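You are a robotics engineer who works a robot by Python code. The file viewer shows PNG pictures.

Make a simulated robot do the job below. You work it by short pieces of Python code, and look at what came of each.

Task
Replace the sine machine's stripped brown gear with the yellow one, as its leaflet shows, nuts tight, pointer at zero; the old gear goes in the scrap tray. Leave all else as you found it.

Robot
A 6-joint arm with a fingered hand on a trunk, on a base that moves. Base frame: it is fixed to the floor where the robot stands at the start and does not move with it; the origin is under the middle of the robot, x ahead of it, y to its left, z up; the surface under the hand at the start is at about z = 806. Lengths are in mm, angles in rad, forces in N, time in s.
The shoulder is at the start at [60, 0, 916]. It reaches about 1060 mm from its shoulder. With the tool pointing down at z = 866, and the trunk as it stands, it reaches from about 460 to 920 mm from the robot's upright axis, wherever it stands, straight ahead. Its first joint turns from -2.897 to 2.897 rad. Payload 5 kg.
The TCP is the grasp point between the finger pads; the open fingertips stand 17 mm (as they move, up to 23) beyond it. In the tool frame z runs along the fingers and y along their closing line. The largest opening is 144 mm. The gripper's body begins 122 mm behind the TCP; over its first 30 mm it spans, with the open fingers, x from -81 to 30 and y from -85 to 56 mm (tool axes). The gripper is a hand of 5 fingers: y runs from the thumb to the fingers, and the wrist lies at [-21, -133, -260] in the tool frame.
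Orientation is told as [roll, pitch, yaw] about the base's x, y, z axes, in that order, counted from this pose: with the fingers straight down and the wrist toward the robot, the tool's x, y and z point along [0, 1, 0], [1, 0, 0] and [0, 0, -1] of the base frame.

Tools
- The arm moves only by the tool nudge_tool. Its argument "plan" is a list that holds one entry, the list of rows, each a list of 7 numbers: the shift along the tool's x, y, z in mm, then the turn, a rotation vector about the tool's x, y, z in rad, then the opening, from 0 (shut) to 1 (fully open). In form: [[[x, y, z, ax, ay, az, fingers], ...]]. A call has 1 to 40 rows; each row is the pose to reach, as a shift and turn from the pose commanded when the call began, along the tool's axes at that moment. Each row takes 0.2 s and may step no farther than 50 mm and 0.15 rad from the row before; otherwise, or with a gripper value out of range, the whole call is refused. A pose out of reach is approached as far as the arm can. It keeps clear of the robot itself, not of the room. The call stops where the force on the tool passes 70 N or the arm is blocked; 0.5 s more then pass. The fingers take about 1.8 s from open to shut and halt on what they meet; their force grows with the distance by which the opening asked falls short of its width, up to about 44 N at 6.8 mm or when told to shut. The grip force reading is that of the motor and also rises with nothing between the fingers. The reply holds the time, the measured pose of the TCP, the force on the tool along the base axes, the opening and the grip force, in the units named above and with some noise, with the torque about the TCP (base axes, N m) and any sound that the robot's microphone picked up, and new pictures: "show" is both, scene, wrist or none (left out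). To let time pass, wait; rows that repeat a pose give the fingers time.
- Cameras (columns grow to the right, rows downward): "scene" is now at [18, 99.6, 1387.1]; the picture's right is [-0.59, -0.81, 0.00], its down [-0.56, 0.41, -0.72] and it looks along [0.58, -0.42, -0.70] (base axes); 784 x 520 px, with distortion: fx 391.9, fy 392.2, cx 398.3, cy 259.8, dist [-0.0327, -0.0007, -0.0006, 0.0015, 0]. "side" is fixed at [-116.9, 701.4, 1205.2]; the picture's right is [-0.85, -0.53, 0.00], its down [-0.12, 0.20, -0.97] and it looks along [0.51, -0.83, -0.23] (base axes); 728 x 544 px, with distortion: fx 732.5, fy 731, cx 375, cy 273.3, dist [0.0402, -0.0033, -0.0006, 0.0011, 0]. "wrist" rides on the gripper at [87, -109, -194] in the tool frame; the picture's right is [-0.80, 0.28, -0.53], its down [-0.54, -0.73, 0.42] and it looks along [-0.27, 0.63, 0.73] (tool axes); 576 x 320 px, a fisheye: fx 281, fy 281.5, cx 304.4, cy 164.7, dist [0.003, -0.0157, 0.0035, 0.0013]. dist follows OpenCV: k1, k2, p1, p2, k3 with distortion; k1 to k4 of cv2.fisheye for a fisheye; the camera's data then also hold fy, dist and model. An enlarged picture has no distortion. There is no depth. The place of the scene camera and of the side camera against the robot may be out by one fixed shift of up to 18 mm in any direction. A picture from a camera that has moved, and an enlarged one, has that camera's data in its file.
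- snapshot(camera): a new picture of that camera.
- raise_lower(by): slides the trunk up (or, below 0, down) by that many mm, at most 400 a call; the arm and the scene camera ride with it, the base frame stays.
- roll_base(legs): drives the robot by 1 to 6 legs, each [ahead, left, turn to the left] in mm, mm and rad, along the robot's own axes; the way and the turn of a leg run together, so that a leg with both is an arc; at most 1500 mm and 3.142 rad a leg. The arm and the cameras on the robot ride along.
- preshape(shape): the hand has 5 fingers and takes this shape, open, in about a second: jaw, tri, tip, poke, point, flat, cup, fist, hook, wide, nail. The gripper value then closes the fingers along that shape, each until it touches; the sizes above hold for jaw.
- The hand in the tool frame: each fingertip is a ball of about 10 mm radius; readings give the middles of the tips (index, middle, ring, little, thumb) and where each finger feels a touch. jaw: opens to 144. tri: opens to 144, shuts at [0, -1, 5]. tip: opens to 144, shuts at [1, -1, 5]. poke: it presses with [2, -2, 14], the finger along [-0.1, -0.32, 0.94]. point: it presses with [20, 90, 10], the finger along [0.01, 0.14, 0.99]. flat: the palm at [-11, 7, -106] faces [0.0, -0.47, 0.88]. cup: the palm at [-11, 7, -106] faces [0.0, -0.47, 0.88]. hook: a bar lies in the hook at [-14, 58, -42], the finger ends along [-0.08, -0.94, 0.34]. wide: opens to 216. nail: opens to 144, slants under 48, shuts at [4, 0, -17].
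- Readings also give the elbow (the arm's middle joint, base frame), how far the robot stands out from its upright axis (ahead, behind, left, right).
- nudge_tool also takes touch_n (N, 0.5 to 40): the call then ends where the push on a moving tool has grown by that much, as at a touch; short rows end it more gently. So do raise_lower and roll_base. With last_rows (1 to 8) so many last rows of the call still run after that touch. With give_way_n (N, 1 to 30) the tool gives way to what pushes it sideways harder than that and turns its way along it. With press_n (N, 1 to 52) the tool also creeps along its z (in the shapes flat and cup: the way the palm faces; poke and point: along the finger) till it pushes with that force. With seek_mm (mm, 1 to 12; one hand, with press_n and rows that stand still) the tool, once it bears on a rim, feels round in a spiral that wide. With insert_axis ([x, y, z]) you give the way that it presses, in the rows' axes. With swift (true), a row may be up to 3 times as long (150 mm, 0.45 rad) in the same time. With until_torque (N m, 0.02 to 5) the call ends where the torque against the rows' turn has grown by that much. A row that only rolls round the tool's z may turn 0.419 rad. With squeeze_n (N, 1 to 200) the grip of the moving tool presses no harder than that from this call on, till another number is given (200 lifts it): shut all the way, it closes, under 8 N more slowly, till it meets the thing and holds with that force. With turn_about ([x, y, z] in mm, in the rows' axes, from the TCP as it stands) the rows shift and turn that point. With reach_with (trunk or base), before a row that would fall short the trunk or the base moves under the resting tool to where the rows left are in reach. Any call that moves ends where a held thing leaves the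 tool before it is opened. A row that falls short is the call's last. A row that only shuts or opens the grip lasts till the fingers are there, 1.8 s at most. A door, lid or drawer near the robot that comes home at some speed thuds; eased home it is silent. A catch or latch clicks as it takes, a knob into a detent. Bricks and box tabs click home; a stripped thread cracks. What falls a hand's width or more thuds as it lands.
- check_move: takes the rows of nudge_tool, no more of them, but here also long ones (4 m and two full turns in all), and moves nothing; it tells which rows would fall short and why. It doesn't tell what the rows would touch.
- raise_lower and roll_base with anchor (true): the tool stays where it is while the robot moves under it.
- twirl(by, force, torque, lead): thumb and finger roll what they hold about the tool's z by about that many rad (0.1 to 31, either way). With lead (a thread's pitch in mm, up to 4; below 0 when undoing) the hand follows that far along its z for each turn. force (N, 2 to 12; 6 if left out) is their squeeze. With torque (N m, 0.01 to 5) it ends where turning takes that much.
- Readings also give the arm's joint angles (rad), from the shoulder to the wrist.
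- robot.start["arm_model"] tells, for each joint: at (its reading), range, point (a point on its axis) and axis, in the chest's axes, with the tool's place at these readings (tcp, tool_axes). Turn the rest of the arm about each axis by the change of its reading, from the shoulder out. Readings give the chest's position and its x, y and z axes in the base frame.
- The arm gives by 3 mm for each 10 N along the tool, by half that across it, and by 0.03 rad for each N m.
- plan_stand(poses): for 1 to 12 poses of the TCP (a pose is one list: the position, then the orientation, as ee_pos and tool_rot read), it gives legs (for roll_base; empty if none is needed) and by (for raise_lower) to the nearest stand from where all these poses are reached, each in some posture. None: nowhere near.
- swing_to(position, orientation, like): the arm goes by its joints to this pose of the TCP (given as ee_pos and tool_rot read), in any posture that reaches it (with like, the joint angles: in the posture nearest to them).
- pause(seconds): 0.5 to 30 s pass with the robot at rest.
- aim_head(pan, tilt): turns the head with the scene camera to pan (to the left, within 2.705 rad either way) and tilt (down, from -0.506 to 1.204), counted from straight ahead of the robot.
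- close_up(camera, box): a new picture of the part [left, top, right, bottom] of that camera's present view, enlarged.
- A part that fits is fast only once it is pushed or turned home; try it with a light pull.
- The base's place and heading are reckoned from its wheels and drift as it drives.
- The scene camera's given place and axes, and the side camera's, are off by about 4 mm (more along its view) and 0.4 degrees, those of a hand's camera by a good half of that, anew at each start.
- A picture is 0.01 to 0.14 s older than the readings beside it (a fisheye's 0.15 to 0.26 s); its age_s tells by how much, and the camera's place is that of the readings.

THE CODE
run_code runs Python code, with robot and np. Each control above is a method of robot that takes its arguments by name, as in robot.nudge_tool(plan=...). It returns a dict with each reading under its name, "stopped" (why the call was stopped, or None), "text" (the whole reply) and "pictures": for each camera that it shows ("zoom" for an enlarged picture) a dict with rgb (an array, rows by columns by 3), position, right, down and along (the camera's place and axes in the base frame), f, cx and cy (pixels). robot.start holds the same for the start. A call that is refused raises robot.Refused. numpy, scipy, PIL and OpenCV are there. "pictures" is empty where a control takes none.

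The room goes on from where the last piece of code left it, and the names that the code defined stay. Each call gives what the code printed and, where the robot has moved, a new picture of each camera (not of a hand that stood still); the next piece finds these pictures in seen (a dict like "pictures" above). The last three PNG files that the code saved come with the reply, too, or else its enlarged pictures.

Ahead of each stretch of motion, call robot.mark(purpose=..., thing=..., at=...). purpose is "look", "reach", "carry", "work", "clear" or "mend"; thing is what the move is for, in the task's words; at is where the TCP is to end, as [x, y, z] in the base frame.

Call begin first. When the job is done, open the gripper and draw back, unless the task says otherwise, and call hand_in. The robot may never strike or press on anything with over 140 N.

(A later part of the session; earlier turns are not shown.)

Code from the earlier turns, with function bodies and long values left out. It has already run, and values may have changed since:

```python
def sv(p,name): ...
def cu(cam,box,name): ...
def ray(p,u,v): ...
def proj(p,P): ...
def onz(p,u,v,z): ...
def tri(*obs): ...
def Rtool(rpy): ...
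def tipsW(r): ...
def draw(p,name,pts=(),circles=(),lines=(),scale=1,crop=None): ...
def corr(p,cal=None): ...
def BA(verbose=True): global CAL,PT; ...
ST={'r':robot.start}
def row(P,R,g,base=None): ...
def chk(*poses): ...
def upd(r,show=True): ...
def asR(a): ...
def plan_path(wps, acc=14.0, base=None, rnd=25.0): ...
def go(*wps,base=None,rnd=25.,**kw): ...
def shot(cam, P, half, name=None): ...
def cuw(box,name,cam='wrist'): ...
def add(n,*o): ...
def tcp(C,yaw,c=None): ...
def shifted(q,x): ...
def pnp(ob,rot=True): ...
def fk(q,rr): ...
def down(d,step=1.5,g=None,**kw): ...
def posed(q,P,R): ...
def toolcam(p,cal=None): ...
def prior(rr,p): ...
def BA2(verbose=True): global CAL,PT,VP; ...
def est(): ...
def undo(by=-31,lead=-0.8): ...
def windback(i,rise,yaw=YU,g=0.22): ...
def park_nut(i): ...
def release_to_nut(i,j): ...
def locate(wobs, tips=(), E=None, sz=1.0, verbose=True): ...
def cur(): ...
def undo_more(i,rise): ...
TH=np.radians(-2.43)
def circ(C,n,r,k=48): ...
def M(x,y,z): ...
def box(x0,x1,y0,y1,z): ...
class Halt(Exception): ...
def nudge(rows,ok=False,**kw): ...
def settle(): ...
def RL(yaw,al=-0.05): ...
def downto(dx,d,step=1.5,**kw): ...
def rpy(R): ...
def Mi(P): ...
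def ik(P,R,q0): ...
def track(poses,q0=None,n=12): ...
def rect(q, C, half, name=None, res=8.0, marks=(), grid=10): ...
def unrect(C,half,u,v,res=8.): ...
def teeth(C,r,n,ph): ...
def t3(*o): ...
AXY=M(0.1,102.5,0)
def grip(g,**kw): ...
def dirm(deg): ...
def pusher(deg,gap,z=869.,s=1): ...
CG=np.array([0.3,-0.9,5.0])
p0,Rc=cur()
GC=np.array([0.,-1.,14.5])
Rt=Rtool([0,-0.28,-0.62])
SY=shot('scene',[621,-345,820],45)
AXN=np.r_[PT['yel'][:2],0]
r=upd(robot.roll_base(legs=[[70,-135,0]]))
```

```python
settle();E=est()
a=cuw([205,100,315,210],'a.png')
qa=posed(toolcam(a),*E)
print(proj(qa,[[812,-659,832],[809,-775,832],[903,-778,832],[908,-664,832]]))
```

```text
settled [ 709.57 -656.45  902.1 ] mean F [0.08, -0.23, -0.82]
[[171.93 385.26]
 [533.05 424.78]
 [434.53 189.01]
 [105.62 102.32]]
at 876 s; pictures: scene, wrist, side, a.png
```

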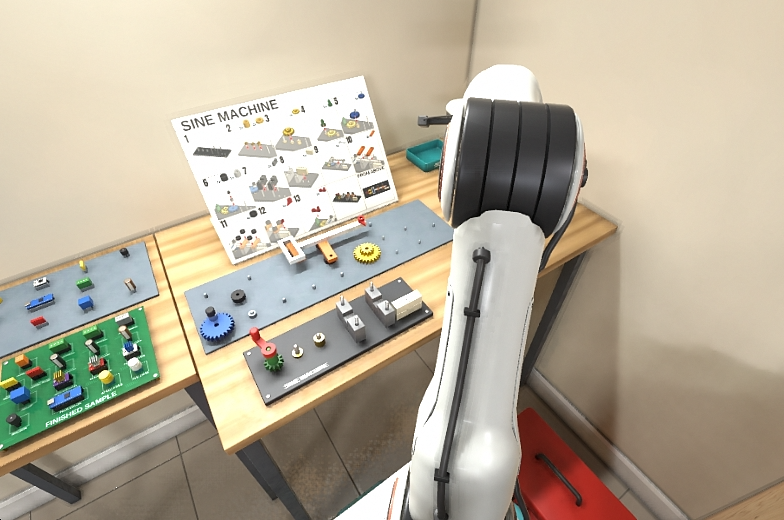

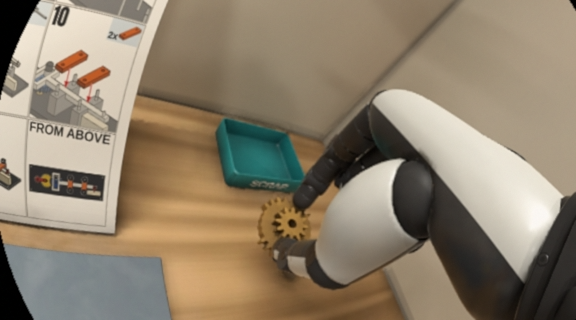

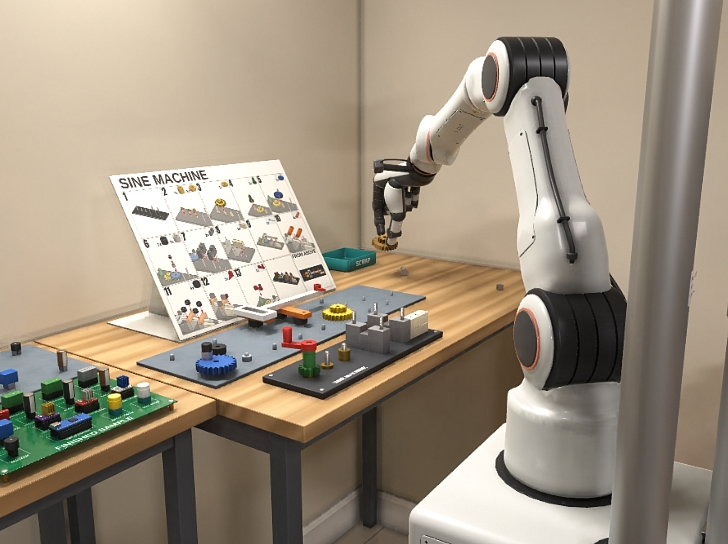

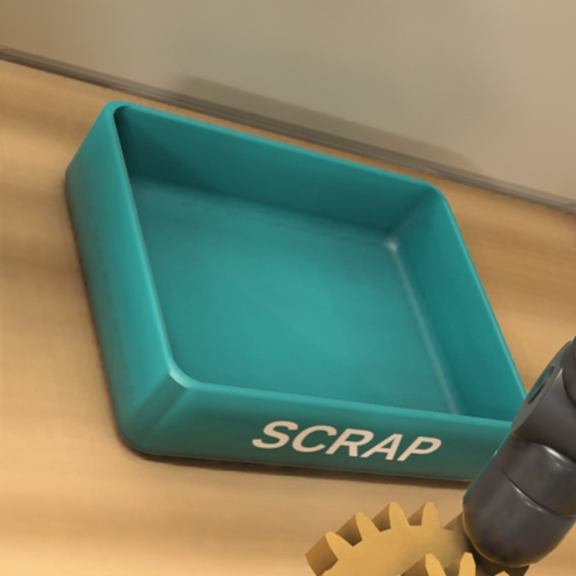

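```python
OFF=np.zeros(3)
p0,Rc=cur()
Pt=tcp([865,-721,823],Rt,GC);print(Pt)
t=chk((Pt+[-10,5,55],rpy(Rt)),(Pt,rpy(Rt)));print(t.split('\n')[0]);assert t.startswith('every row')
r=go((Pt+[-5,3,55],Rt,0,25),(Pt+[0,0,22],Rt,0,12),rnd=20);settle()
a=shot('wrist',[860,-718,830],75,'a.png');b=shot('side',[860,-718,835],55,'b.png')
```

```text
[ 862.52 -719.23  837.21]
every row is in reach
t 879.1 pos [862.2, -717.9, 857.6] rot [-0.003, -0.278, -0.618] F [-0.8, 0.4, -0.2] Tq [-0.02, 0.01, -0.03] w 31.1 gf 8.1 stop None
    fingertips: [[-0.4, 26.7, 6.3], [-12.5, -3.2, -83.9], [-36.7, -6.6, -93.3], [-52.3, -6.6, -101.0], [0.4, -25.7, 3.9]]
    touch: [[-1.7, 28.1, 17.0], -, -, -, [-3.0, -29.2, 15.8]]
    joints allow a turn about the tool's z of: [0.698, -0.175]
settled [ 861.51 -718.56  858.48] mean F [0.47, 0.24, -0.18]
at 880 s; pictures: scene, wrist, side, a.png, b.png
```

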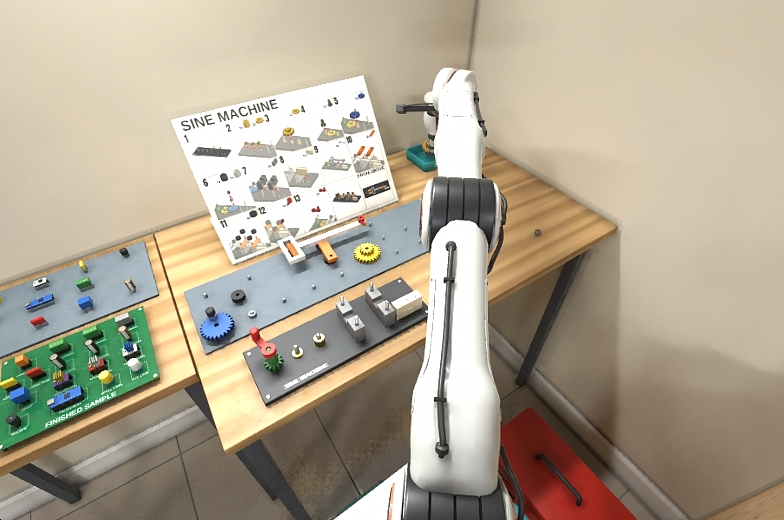

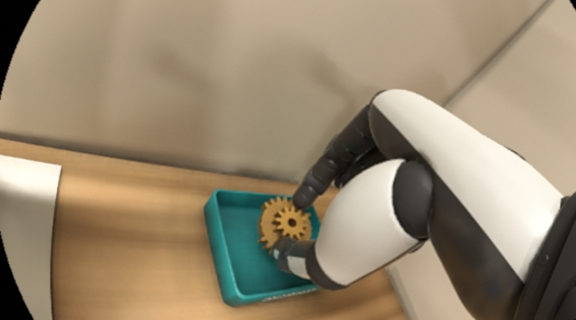

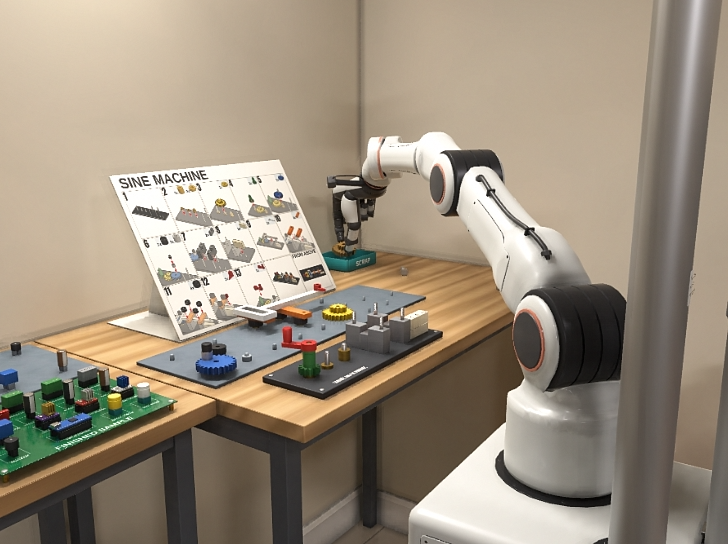

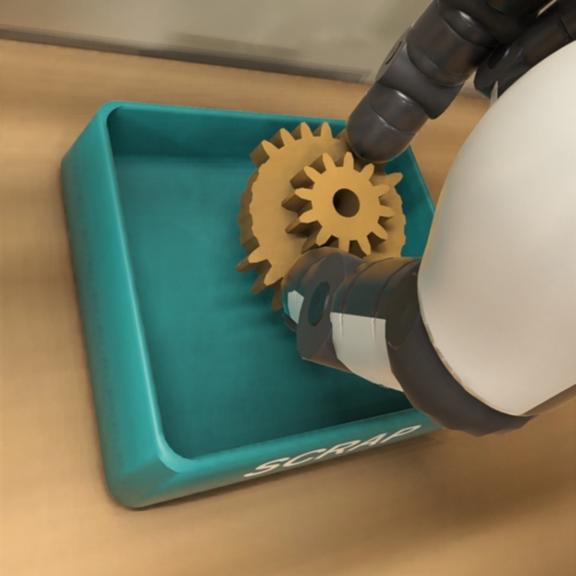

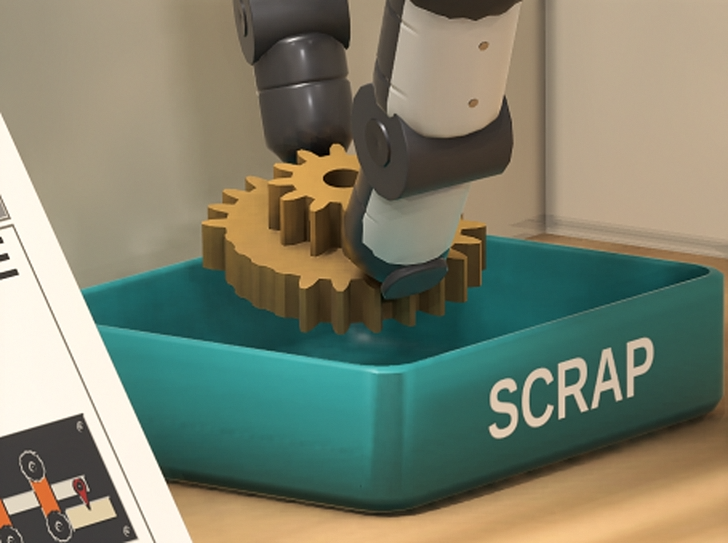

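```python
r=downto([0,0],24,step=3,touch_n=1.5);print(cur()[0])
assert cur()[0][2]<850
p0,Rc=cur()
robot.mark(purpose='clear',thing='brown gear',at=[710,-655,905])
r=grip(0.28)
b=shot('side',[860,-718,835],55,'b.png')
r=go((p0+[0,0,50],None,0.28,14),(np.array([700,-610,910.]),Rtool([0,-0.15,-0.5]),0.28,40),rnd=20)
a=shot('wrist',[860,-718,820],75,'a.png')
```

```text
t 882.1 pos [863.2, -718.6, 835.0] rot [-0.003, -0.278, -0.618] F [0.1, 0.5, -0.4] Tq [0.02, -0.01, -0.01] w 31.1 gf 8.0 stop stopped in row 8: the force on the tool changed by as much as was asked; the commanded pose now lies on the row's line, as far along as the tool got
    fingertips: [[-0.4, 26.7, 6.3], [-12.5, -3.2, -83.9], [-36.7, -6.6, -93.3], [-52.3, -6.6, -101.0], [0.4, -25.7, 3.9]]
    touch: [[-0.8, 28.8, 16.9], -, -, -, [-3.1, -27.7, 16.2]]
    joints allow a turn about the tool's z of: [0.698, -0.349]
    stopped in row 8: the force on the tool changed by as much as was asked; the commanded pose now lies on the row's line, as far along as the tool got
[ 863.01 -719.26  836.49]
t 883.2 pos [862.4, -718.0, 836.3] rot [-0.003, -0.278, -0.618] F [-0.2, -0.6, -0.2] Tq [0.02, 0.01, -0.02] w 40.6 gf 0.1 stop None
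    mean force: [0.09, -0.35, -0.16]
    fingertips: [[-0.2, 30.8, 6.2], [-11.6, -5.0, -68.9], [-34.9, -9.7, -78.7], [-52.3, -11.8, -87.8], [0.1, -31.8, 4.0]]
    joints allow a turn about the tool's z of: [0.698, -0.349]
t 886.0 pos [700.8, -609.9, 909.5] rot [0.001, -0.15, -0.505] F [-0.4, 0.0, -0.5] Tq [0.01, 0.0, 0.02] w 40.1 gf 0.0 stop None
    fingertips: [[-0.2, 29.3, 6.1], [-11.5, -5.9, -67.2], [-34.9, -9.7, -78.7], [-52.3, -11.8, -87.8], [0.1, -31.8, 4.0]]
    joints allow a turn about the tool's z of: [0.175, -1.222]
at 886 s; pictures: scene, wrist, side, b.png, a.png
```

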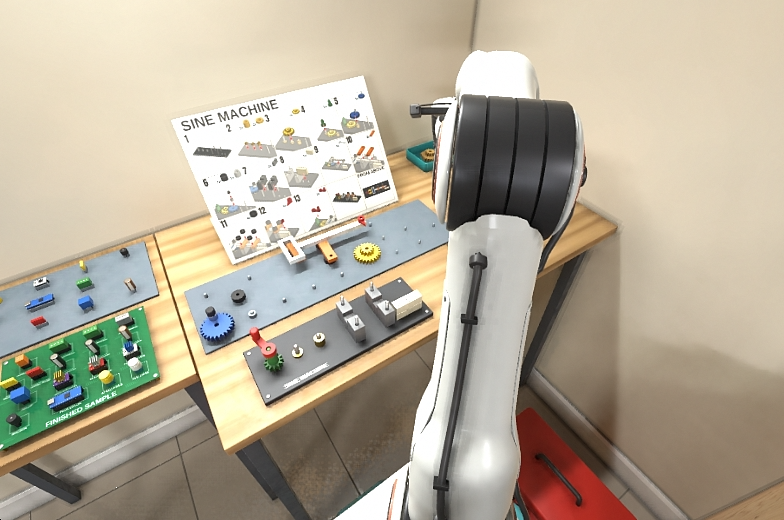

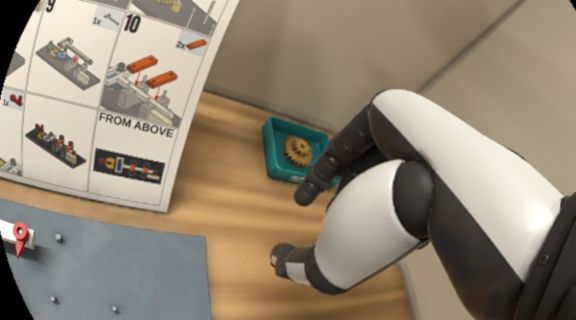

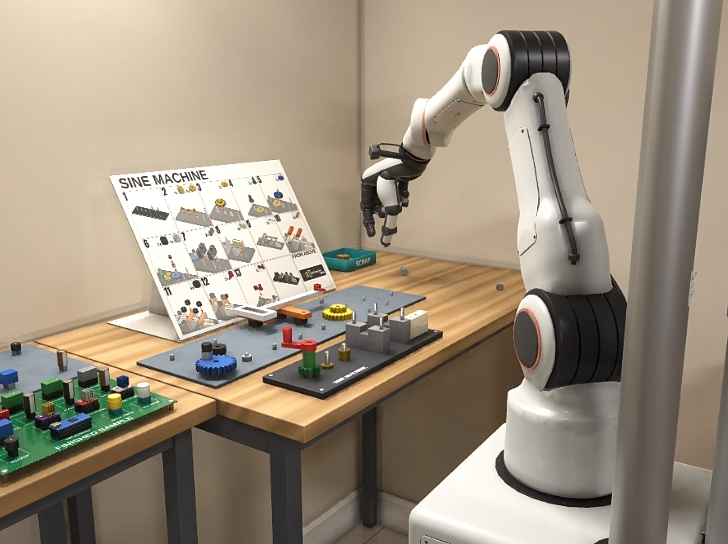

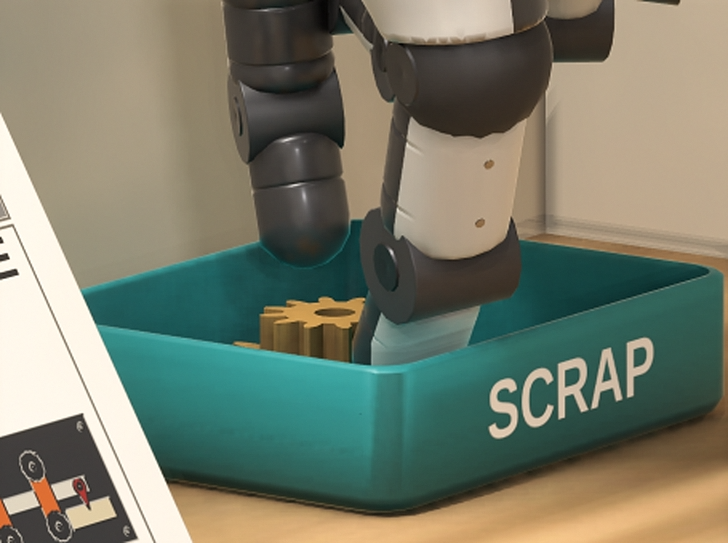

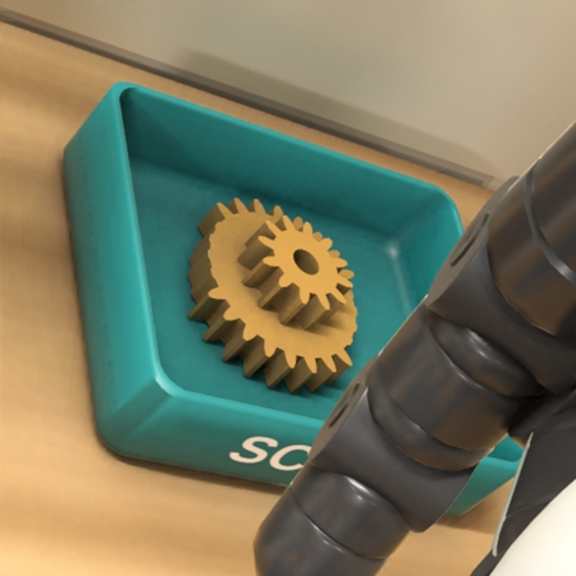

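```python
robot.mark(purpose='reach',thing='yellow gear',at=[621,-346,832])
r=upd(robot.roll_base(legs=[[-71,134,0]]));print(r['robot x, y, heading'],r['chest position'])
settle();E=est()
a=shot('wrist',[650,-370,825],75,'a.png');c=shot('scene',[645,-355,825],60,'c.png');b=shot('side',[650,-350,830],45,'b.png')
print(proj(posed(toolcam(a),*E),[PT[k] for k in('yel','n1','m6','n2','m5')]),proj(corr(c),[PT[k] for k in('yel','n1','m6','m5')]))
```

```text
t 887.6 pos [629.1, -478.4, 911.3] rot [0.0, -0.149, -0.503] F [0.4, 0.2, -0.3] Tq [0.0, -0.02, 0.02] w 40.1 gf 0.0 stop None
    fingertips: [[-0.2, 29.3, 6.1], [-11.5, -5.9, -67.2], [-34.9, -9.7, -78.7], [-52.3, -11.8, -87.8], [0.1, -31.8, 4.0]]
[0.5, -5.5, 0.002] [-0.0, -5.2, 916.6]
settled [ 629.37 -478.53  910.75] mean F [0.03, 0.03, -0.22]
[[ 275.13  316.23]
 [ 454.48  258.43]
 [ 465.99  134.06]
 [ 593.62  262.58]
 [-114.08  438.2 ]] [[417.89 315.21]
 [555.19 224.36]
 [421.71 109.16]
 [197.41 529.94]]
at 888 s; pictures: scene, wrist, side, a.png, c.png, b.png
```

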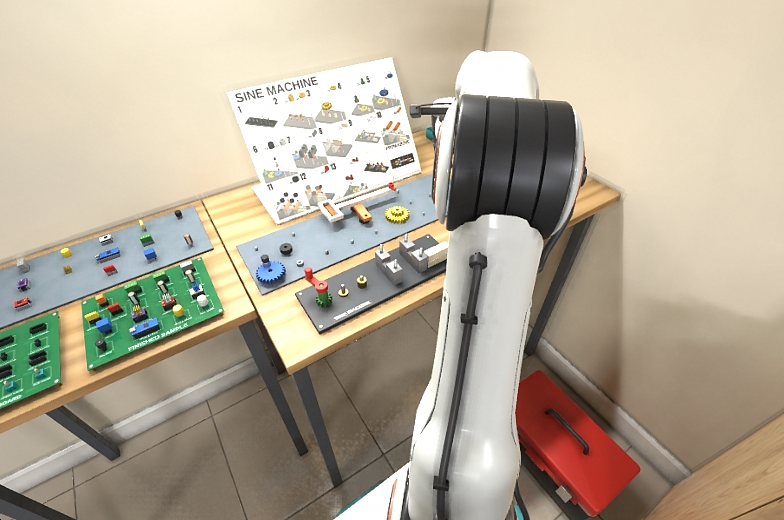

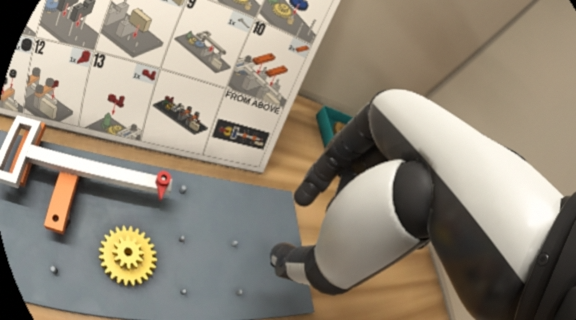

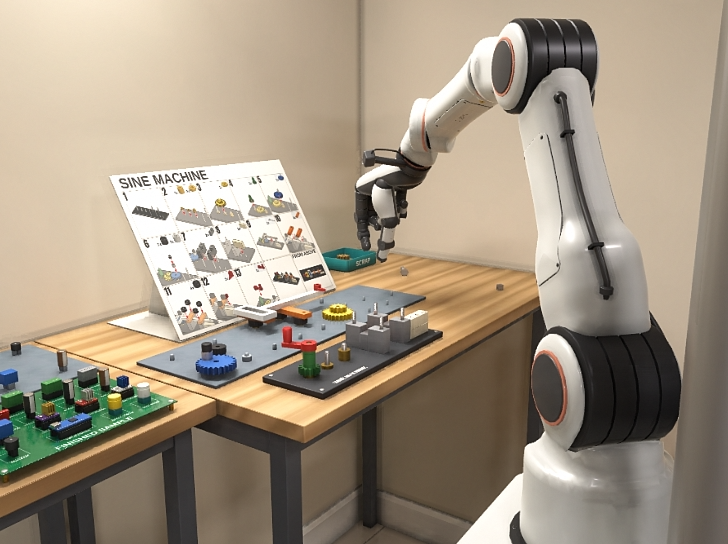

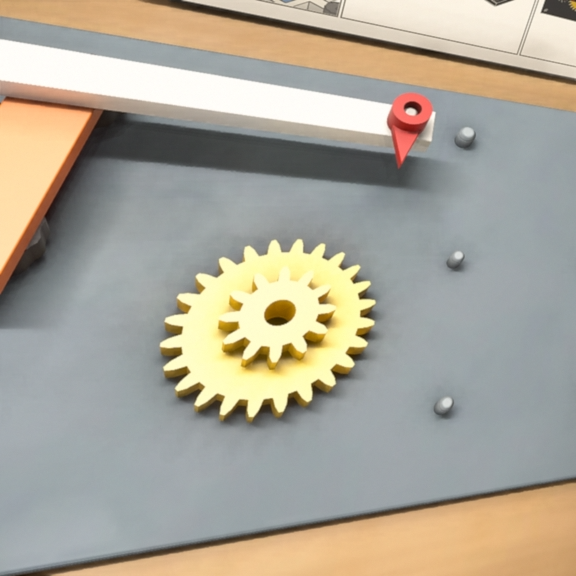

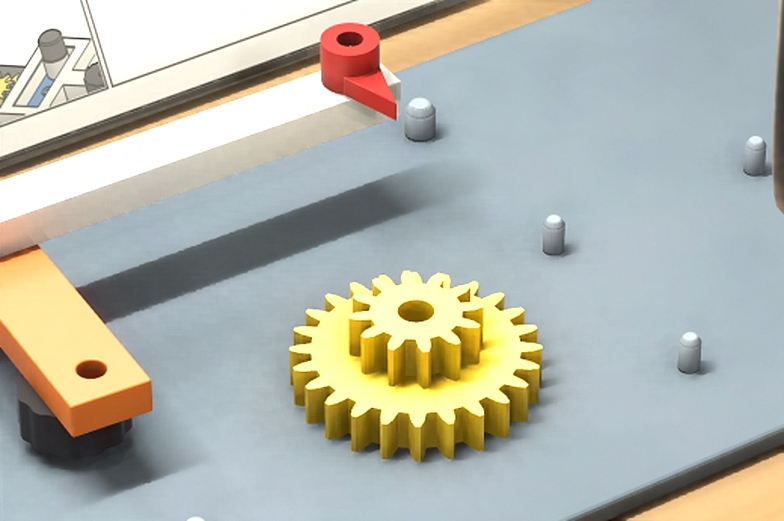

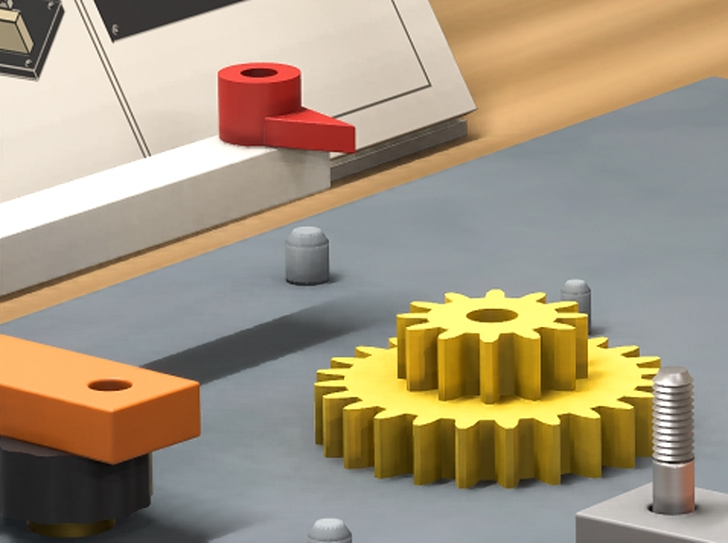

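```python
TP=locate([('n1',a,458,256),('m6',a,467,133),('yel',a,280,312)],[],E);OFF=TP[0]-E[0]
qa=posed(toolcam(a),*TP);qb=corr(b)
print('yel',tri((qa,280,312),(qb,492,315)),'ptr hub',tri((qa,412,109),(qb,259,72)),'tip',tri((qa,401,163),(qb,355,127)))
AXN=np.r_[tri((qa,280,312),(qb,492,315))[0][:2],0]
rect(qa,AXN+[0,0,828.2],34,'a.png',res=10,marks=[(AXN+[0,0,828.2],15.4),(AXN+[0,0,828.2],4.15)]+teeth(AXN+[0,0,828.2],15.4,12,4.8))
rect(qa,AXN+[0,0,817.2],34,'b.png',res=10,marks=[(AXN+[0,0,817.2],28.8)]+teeth(AXN+[0,0,817.2],28.8,24,-2.6))
draw(qb,'c.png',circles=[(AXN+[0,0,817.2],28.8),(AXN+[0,0,807.2],28.8),(AXN+[0,0,828.2],15.4)],scale=1.3)
```

```text
shift [-1.17  1.06  0.21] [ 0.03 -0.17 -0.07] res [-0.53 -0.11  0.89 -0.44 -0.2   0.41]
yel (array([ 621.39, -345.72,  827.95]), array([0.02, 0.02])) ptr hub (array([ 689.46, -375.46,  852.57]), array([0.18, 0.18])) tip (array([ 669.12, -374.35,  846.25]), array([0.04, 0.04]))
at 888 s; pictures: a.png, b.png, c.png
```

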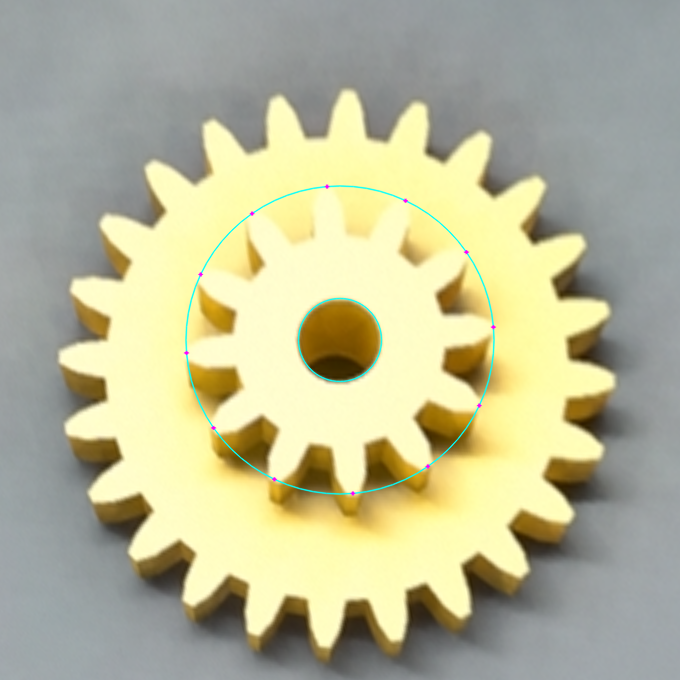

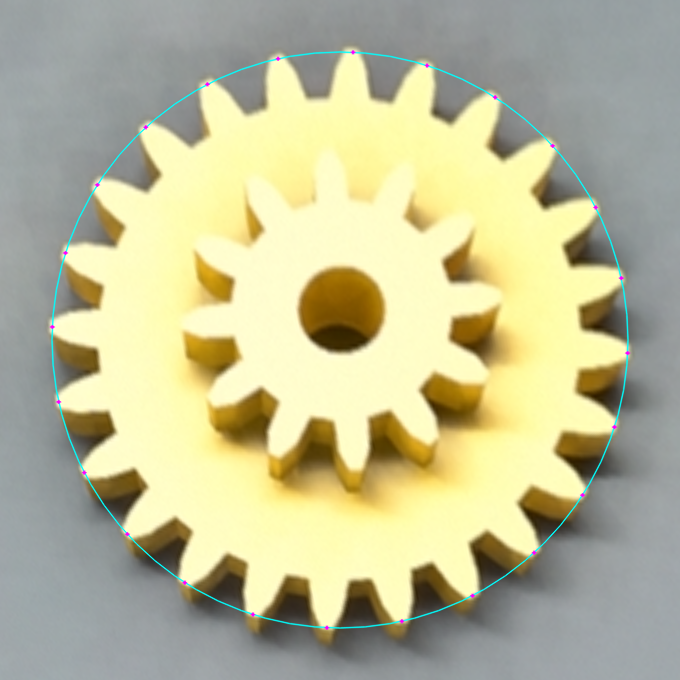

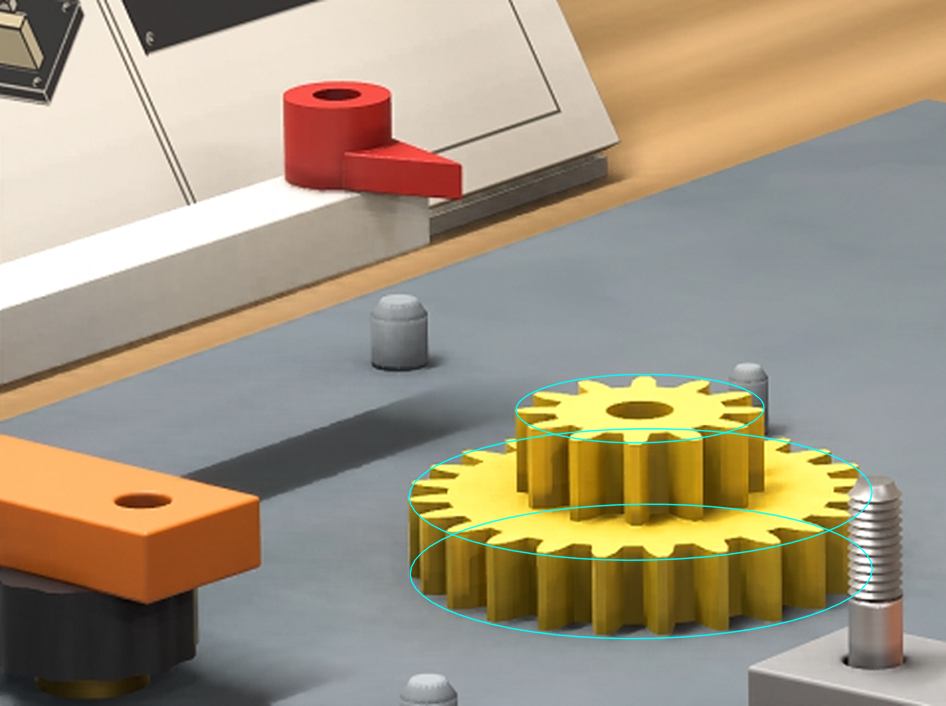

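```python
p0,Rc=TP
RG=RL(TH+np.radians(-10.2),-0.04)
P=tcp(AXN+[0,0,826.2],RG,CG);print(P)
go((P+[0,-15,55],RG,0.27,35),(P+[0,0,18],RG,0.265,10),base=TP,rnd=15);settle();E=est()
a=shot('wrist',AXN+[0,15,822],70,'a.png');b=shot('side',AXN+[0,0,830],35,'b.png')
print(proj(posed(toolcam(a),E[0]+OFF,E[1]),[PT[k] for k in('yel','m5')]))
```

```text
[ 622.01 -346.16  831.23]
t 891.1 pos [623.3, -347.4, 847.7] rot [0.003, -0.036, -0.224] F [0.1, -0.1, -0.2] Tq [-0.01, 0.01, 0.0] w 38.7 gf 0.0 stop None
    fingertips: [[-0.2, 29.3, 6.1], [-11.5, -5.9, -67.2], [-34.9, -9.7, -78.7], [-52.3, -11.8, -87.8], [-0.1, -30.6, 4.2]]
    joints allow a turn about the tool's z of: [0.175, -1.571]
settled [ 622.5  -346.19  849.13] mean F [-0.08, 0.11, 0.12]
[[370.66 257.97]
 [ 61.95 272.93]]
at 892 s; pictures: scene, wrist, side, a.png, b.png
```

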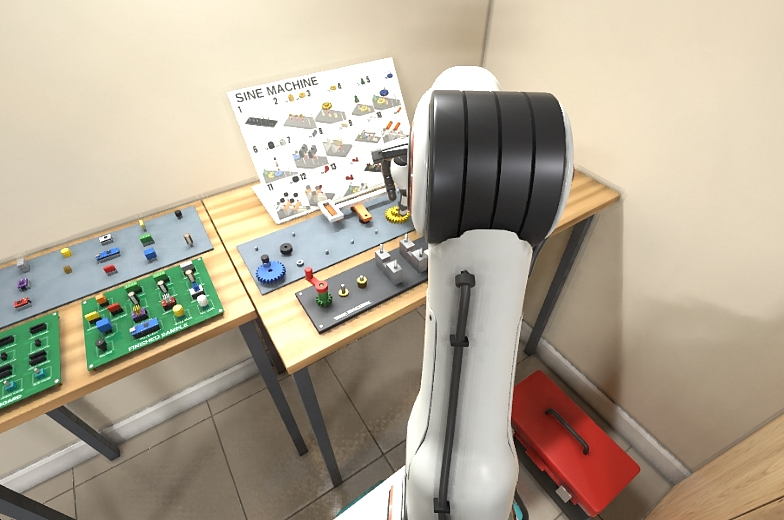

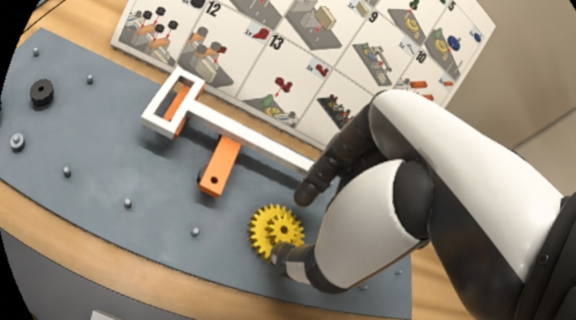

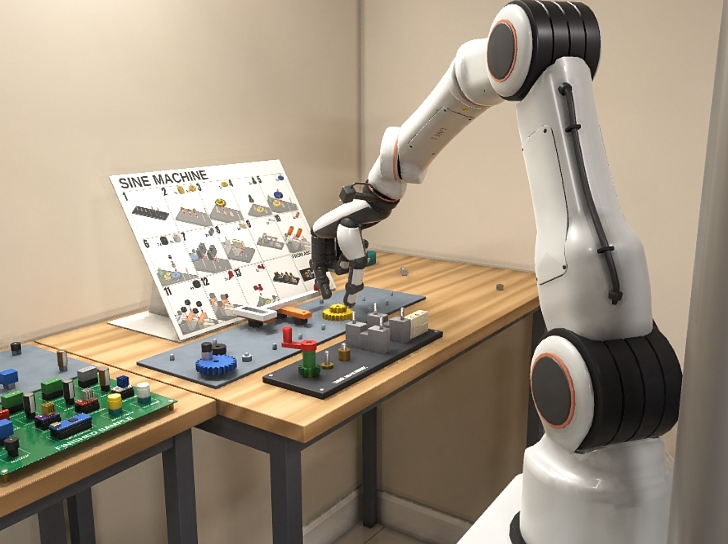

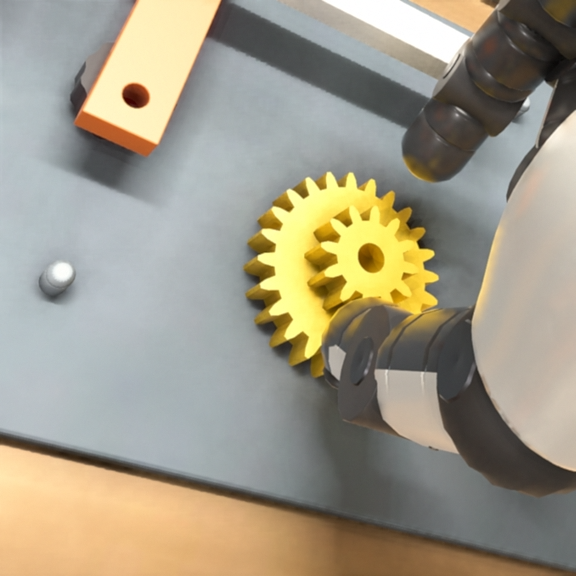

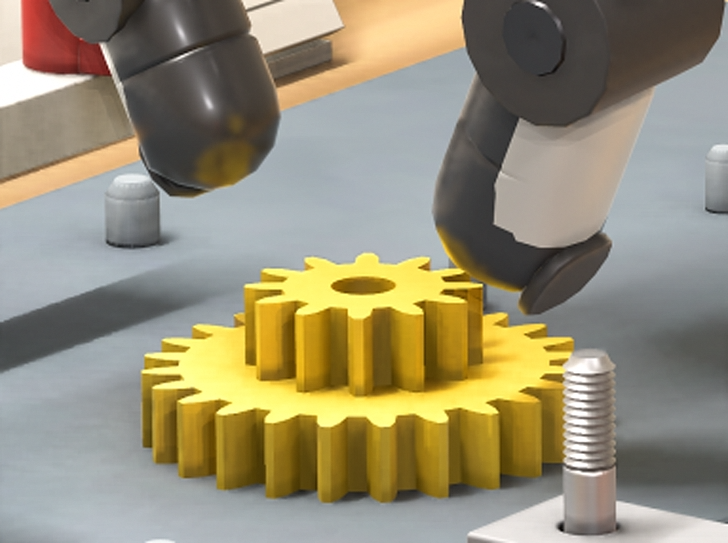

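```python
TP=locate([('yel',a,371,257),('m5',a,63,272)],[],E);OFF=TP[0]-E[0];print(TP[0])
rows=plan_path([(P+[0,0,5],RG,0.26,4),(P+[0,0,-3],RG,0.26,1.3)],base=TP,rnd=1)
r=nudge(rows,touch_n=1.5);print(cur()[0],P)
r=grip(0,squeeze_n=16)
b=shot('side',AXN+[0,0,825],35,'b.png');a=shot('wrist',AXN+[0,0,825],45,'a.png')
```

```text
shift [-1.39  1.12  0.04] [ 0.01  0.01 -0.03] res [ 0.18  0.08 -0.21 -0.04]
[ 622.28 -346.12  848.96]
t 893.8 pos [625.2, -346.4, 831.6] rot [-0.003, -0.042, -0.216] F [0.4, 0.7, 1.5] Tq [0.02, 0.03, -0.01] w 37.8 gf 0.1 stop stopped in row 8: the force on the tool changed by as much as was asked; the commanded pose now lies on the row's line, as far along as the tool got
    fingertips: [[-0.5, 28.5, 5.4], [-11.5, -5.9, -67.2], [-34.9, -9.7, -78.7], [-52.3, -11.8, -87.8], [-0.5, -29.9, 4.4]]
    touch: [-, -, -, -, [-2.3, -29.4, 14.8]]
    joints allow a turn about the tool's z of: [0.175, -1.571]
    stopped in row 8: the force on the tool changed by as much as was asked; the commanded pose now lies on the row's line, as far along as the tool got
[ 622.97 -345.09  832.66] [ 622.01 -346.16  831.23]
t 895.1 pos [625.3, -346.4, 832.1] rot [-0.003, -0.042, -0.216] F [0.8, -0.5, 1.7] Tq [-0.01, 0.06, 0.0] w 27.4 gf 16.0 stop None
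    mean force: [-0.09, 0.15, 1.5]
    fingertips: [[0.5, 21.3, 4.9], [-11.9, -4.9, -76.7], [-35.6, -9.2, -87.2], [-51.2, -10.1, -94.9], [-1.0, -25.8, 4.3]]
    touch: [[0.3, 14.6, 5.8], -, -, -, [-4.3, -29.0, 16.9]]
    joints allow a turn about the tool's z of: [0.175, -1.571]
at 895 s; pictures: scene, wrist, side, b.png, a.png
```

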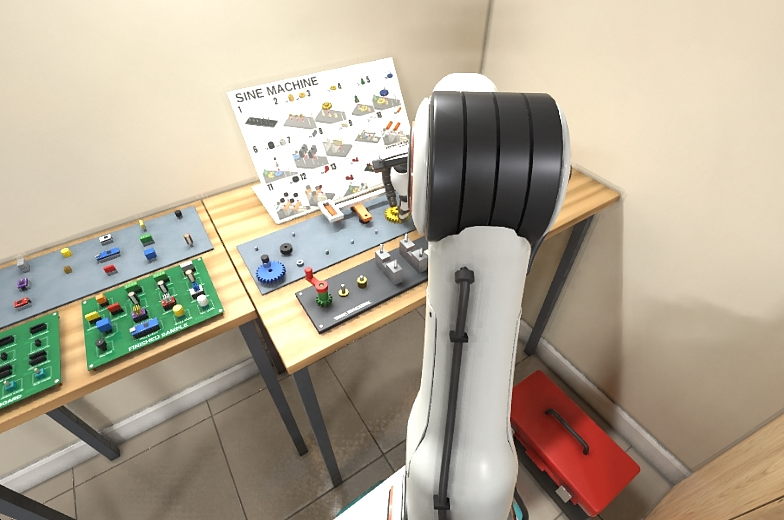

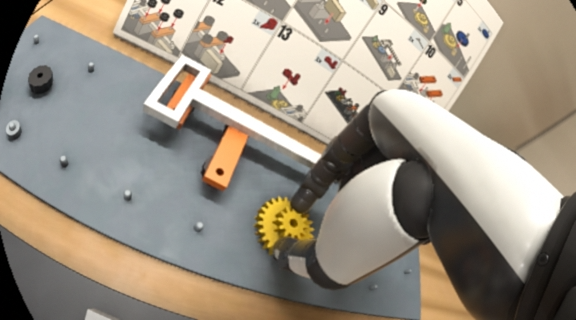

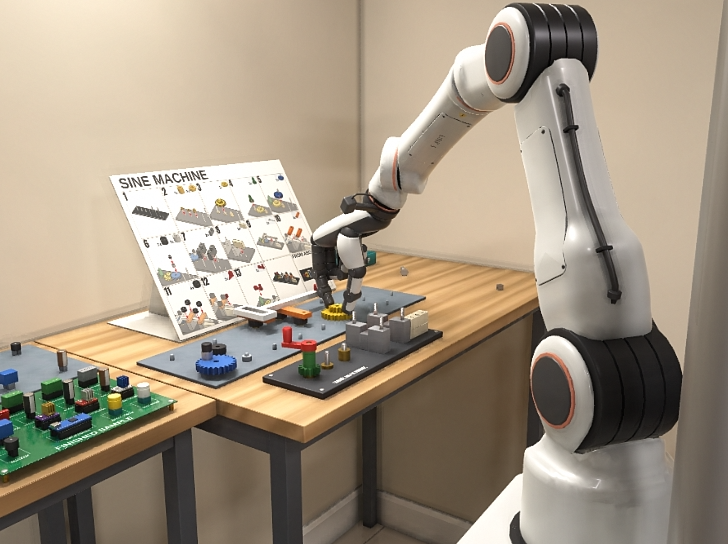

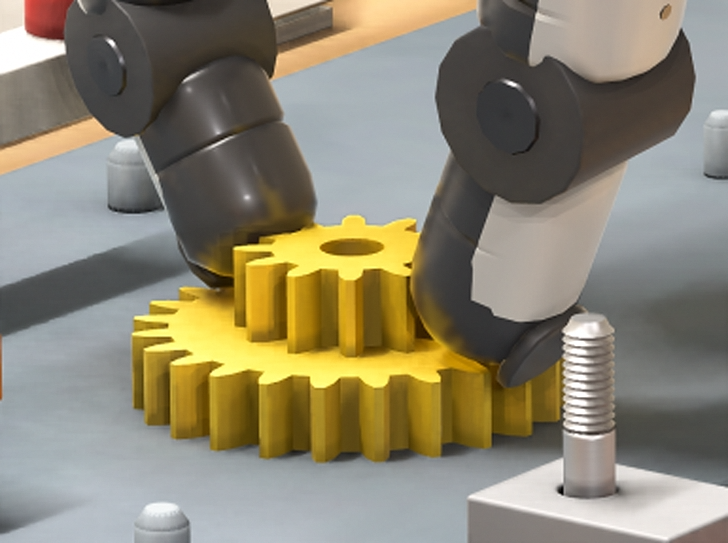

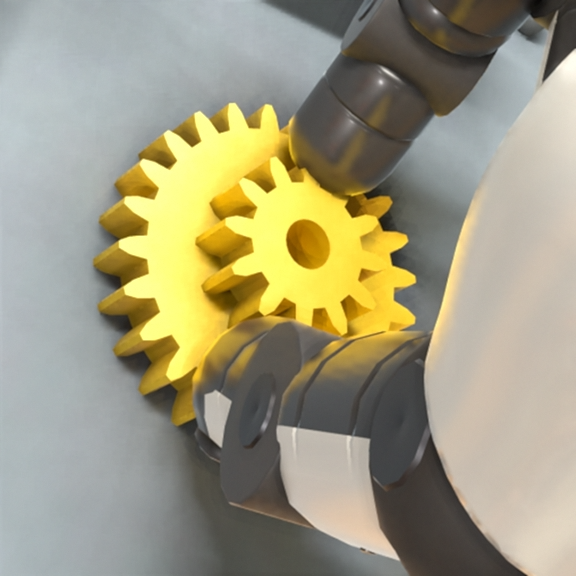

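```python
robot.mark(purpose='carry',thing='yellow gear',at=tcp(AXY+[0,0,836.4],RG,CG).tolist())
p0,Rc=cur()
r=go((p0+[0,0,16],None,0,3));settle();E=est()
b=shot('side',AXN+[0,0,830],35,'b.png');a=shot('wrist',AXN+[0,0,840],45,'a.png');c=shot('scene',AXN+[0,0,835],45,'c.png')
```

```text
t 897.0 pos [623.7, -347.9, 847.5] rot [-0.004, -0.044, -0.215] F [-0.8, 0.9, -0.2] Tq [0.02, 0.0, -0.01] w 8.7 gf 0.0 stop stopped in row 6: the held thing left the tool; the commanded pose is now the measured one
    fingertips: [[1.5, 15.3, 6.3], [-13.2, -5.4, -67.3], [-35.9, -10.1, -79.1], [-51.6, -11.7, -87.7], [1.0, -16.0, 4.5]]
    joints allow a turn about the tool's z of: [0.175, -1.571]
    stopped in row 6: the held thing left the tool; the commanded pose is now the measured one
Traceback (most recent call last):
  File "code97", line 4, in <module>
    r=go((p0+[0,0,16],None,0,3));settle();E=est()
  File "code11", line 42, in go
    return nudge(rows,**kw)
  File "code50", line 5, in nudge
    if r['stopped'] and not (ok or 'touch_n' in kw or 'press_n' in kw or 'until_torque' in kw) or (r['stopped'] and 'left the tool' in r['stopped']): raise Halt(r['stopped'])
                                                                                                                                                      ^^^^^^^^^^^^^^^^^^^^^^^^
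Halt: stopped in row 6: the held thing left the tool; the commanded pose is now the measured one
at 897 s; pictures: scene, wrist, side
```

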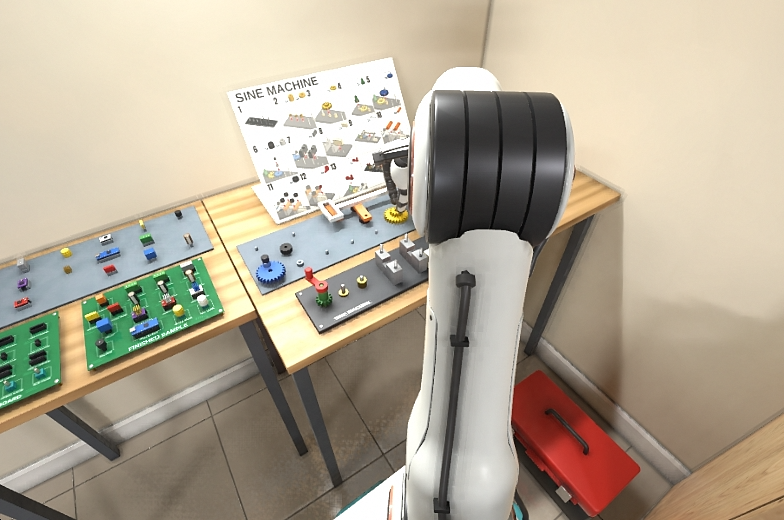

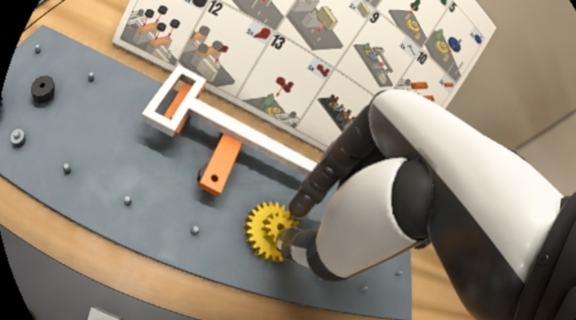

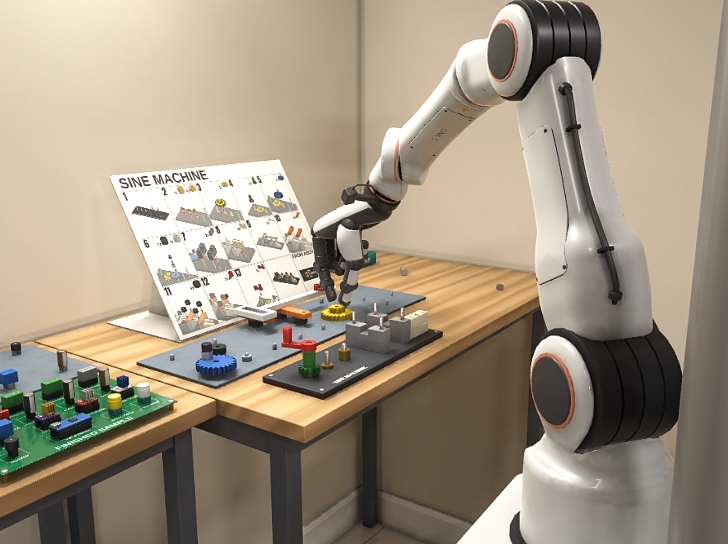

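```python
settle();E=est()
b=shot('side',AXN+[0,0,825],35,'b.png');a=shot('wrist',AXN+[0,15,822],70,'a.png');c=shot('scene',AXN+[0,0,825],45,'c.png')
print(proj(posed(toolcam(a),E[0]+OFF,E[1]),[PT[k] for k in('yel','m5')]))
```

```text
settled [ 621.8  -346.58  847.13] mean F [0.32, 0.08, -0.01]
[[372.27 264.49]
 [ 65.01 275.57]]
at 898 s; pictures: scene, wrist, side, b.png, a.png, c.png
```

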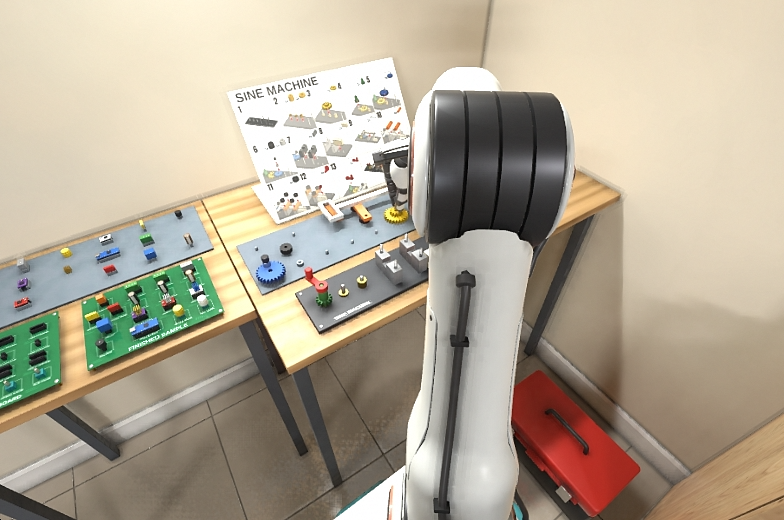

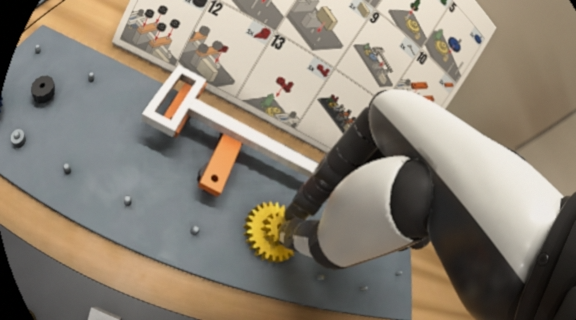

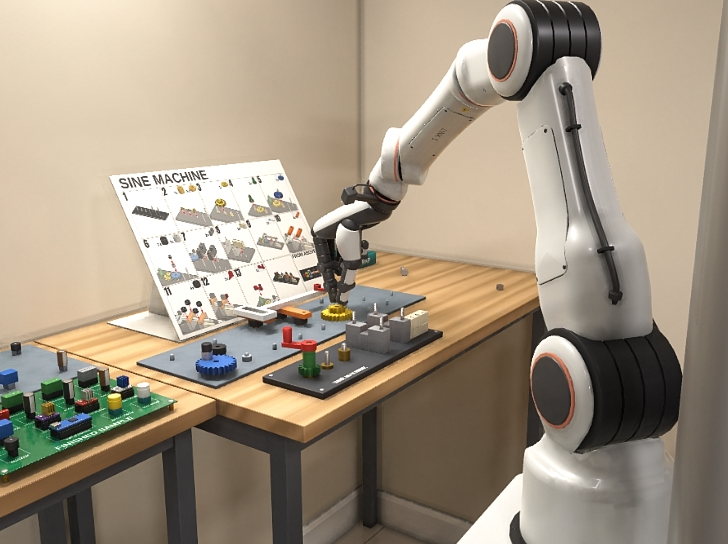

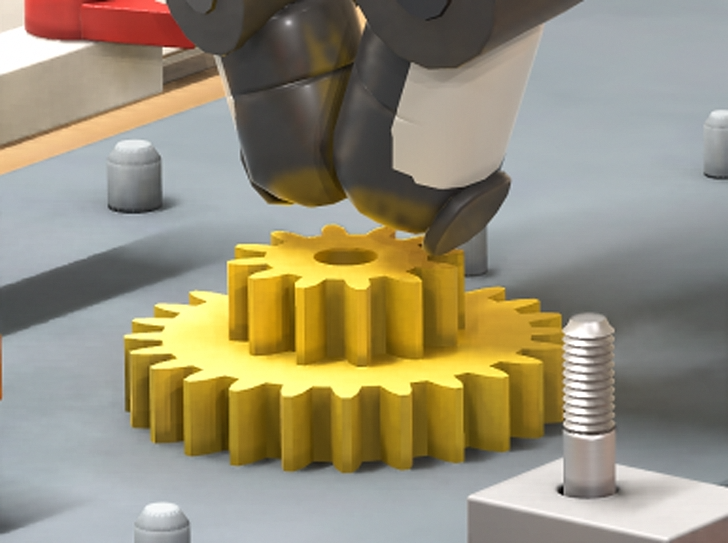

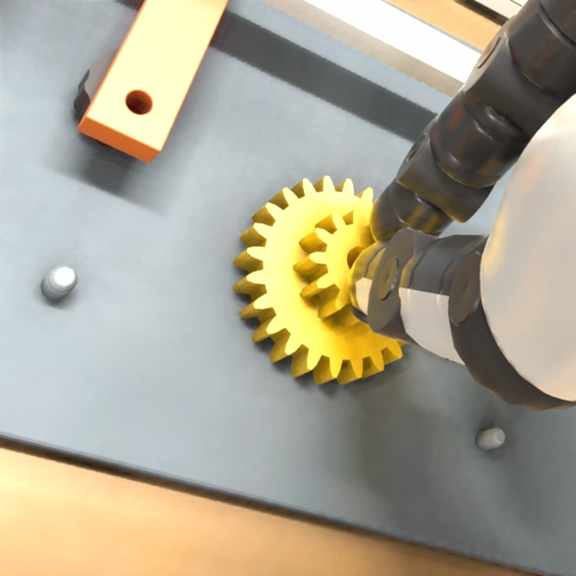

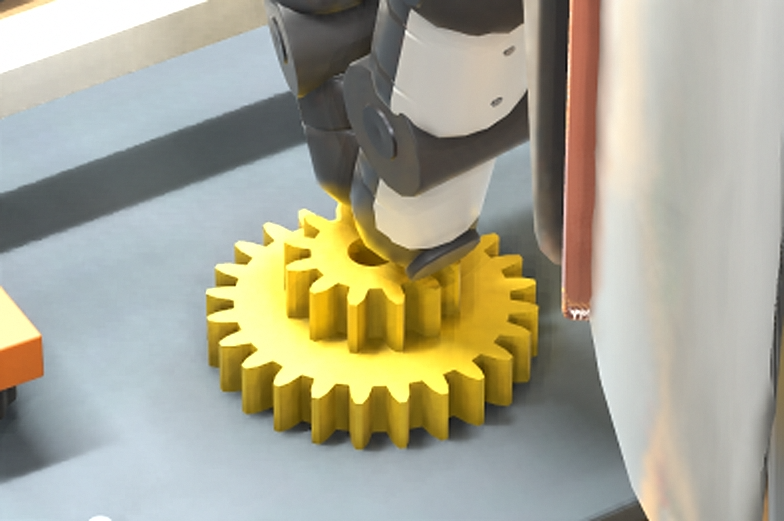

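```python
p0,Rc=cur()
RG=RL(TH+np.radians(-56),-0.015)
CW=np.array([0.2,-1.2,5.0])
AXN=np.array([622.,-343.,0])
P=tcp(AXN+[0,0,819.4],RG,CW)
robot.mark(purpose='mend',thing='yellow gear: grip across the large wheel',at=P.tolist())
ST['g']=0.05
go((p0+[0,0,10],Rtool([0,-0.03,-0.35]),0.2,12),(P+[0,0,36],RG,0.47,35),rnd=5);settle();settle();E=est()
a=shot('wrist',AXN+[0,0,822],75,'a.png');b=shot('side',AXN+[0,0,825],35,'b.png')
print(proj(posed(toolcam(a),E[0]+OFF,E[1]),[PT[k] for k in('yel','m5','n1','m6')]))
```

```text
t 900.5 pos [623.8, -345.9, 860.8] rot [0.001, -0.016, -1.021] F [-0.5, 1.2, 0.4] Tq [0.01, 0.02, 0.03] w 66.0 gf 0.0 stop None
    fingertips: [[0.2, 43.9, 6.1], [-13.2, -4.8, -67.3], [-34.9, -10.3, -79.4], [-51.6, -11.0, -88.0], [0.3, -45.0, 3.8]]
    joints allow a turn about the tool's z of: [1.745, -0.349]
settled [ 622.23 -344.53  861.13] mean F [0.25, -0.08, -0.12]
settled [ 622.23 -344.54  861.16] mean F [-0.24, 0.03, 0.04]
[[319.37 238.26]
 [121.5  483.78]
 [385.59 108.8 ]
 [302.71 -33.9 ]]
at 902 s; pictures: scene, wrist, side, a.png, b.png
```

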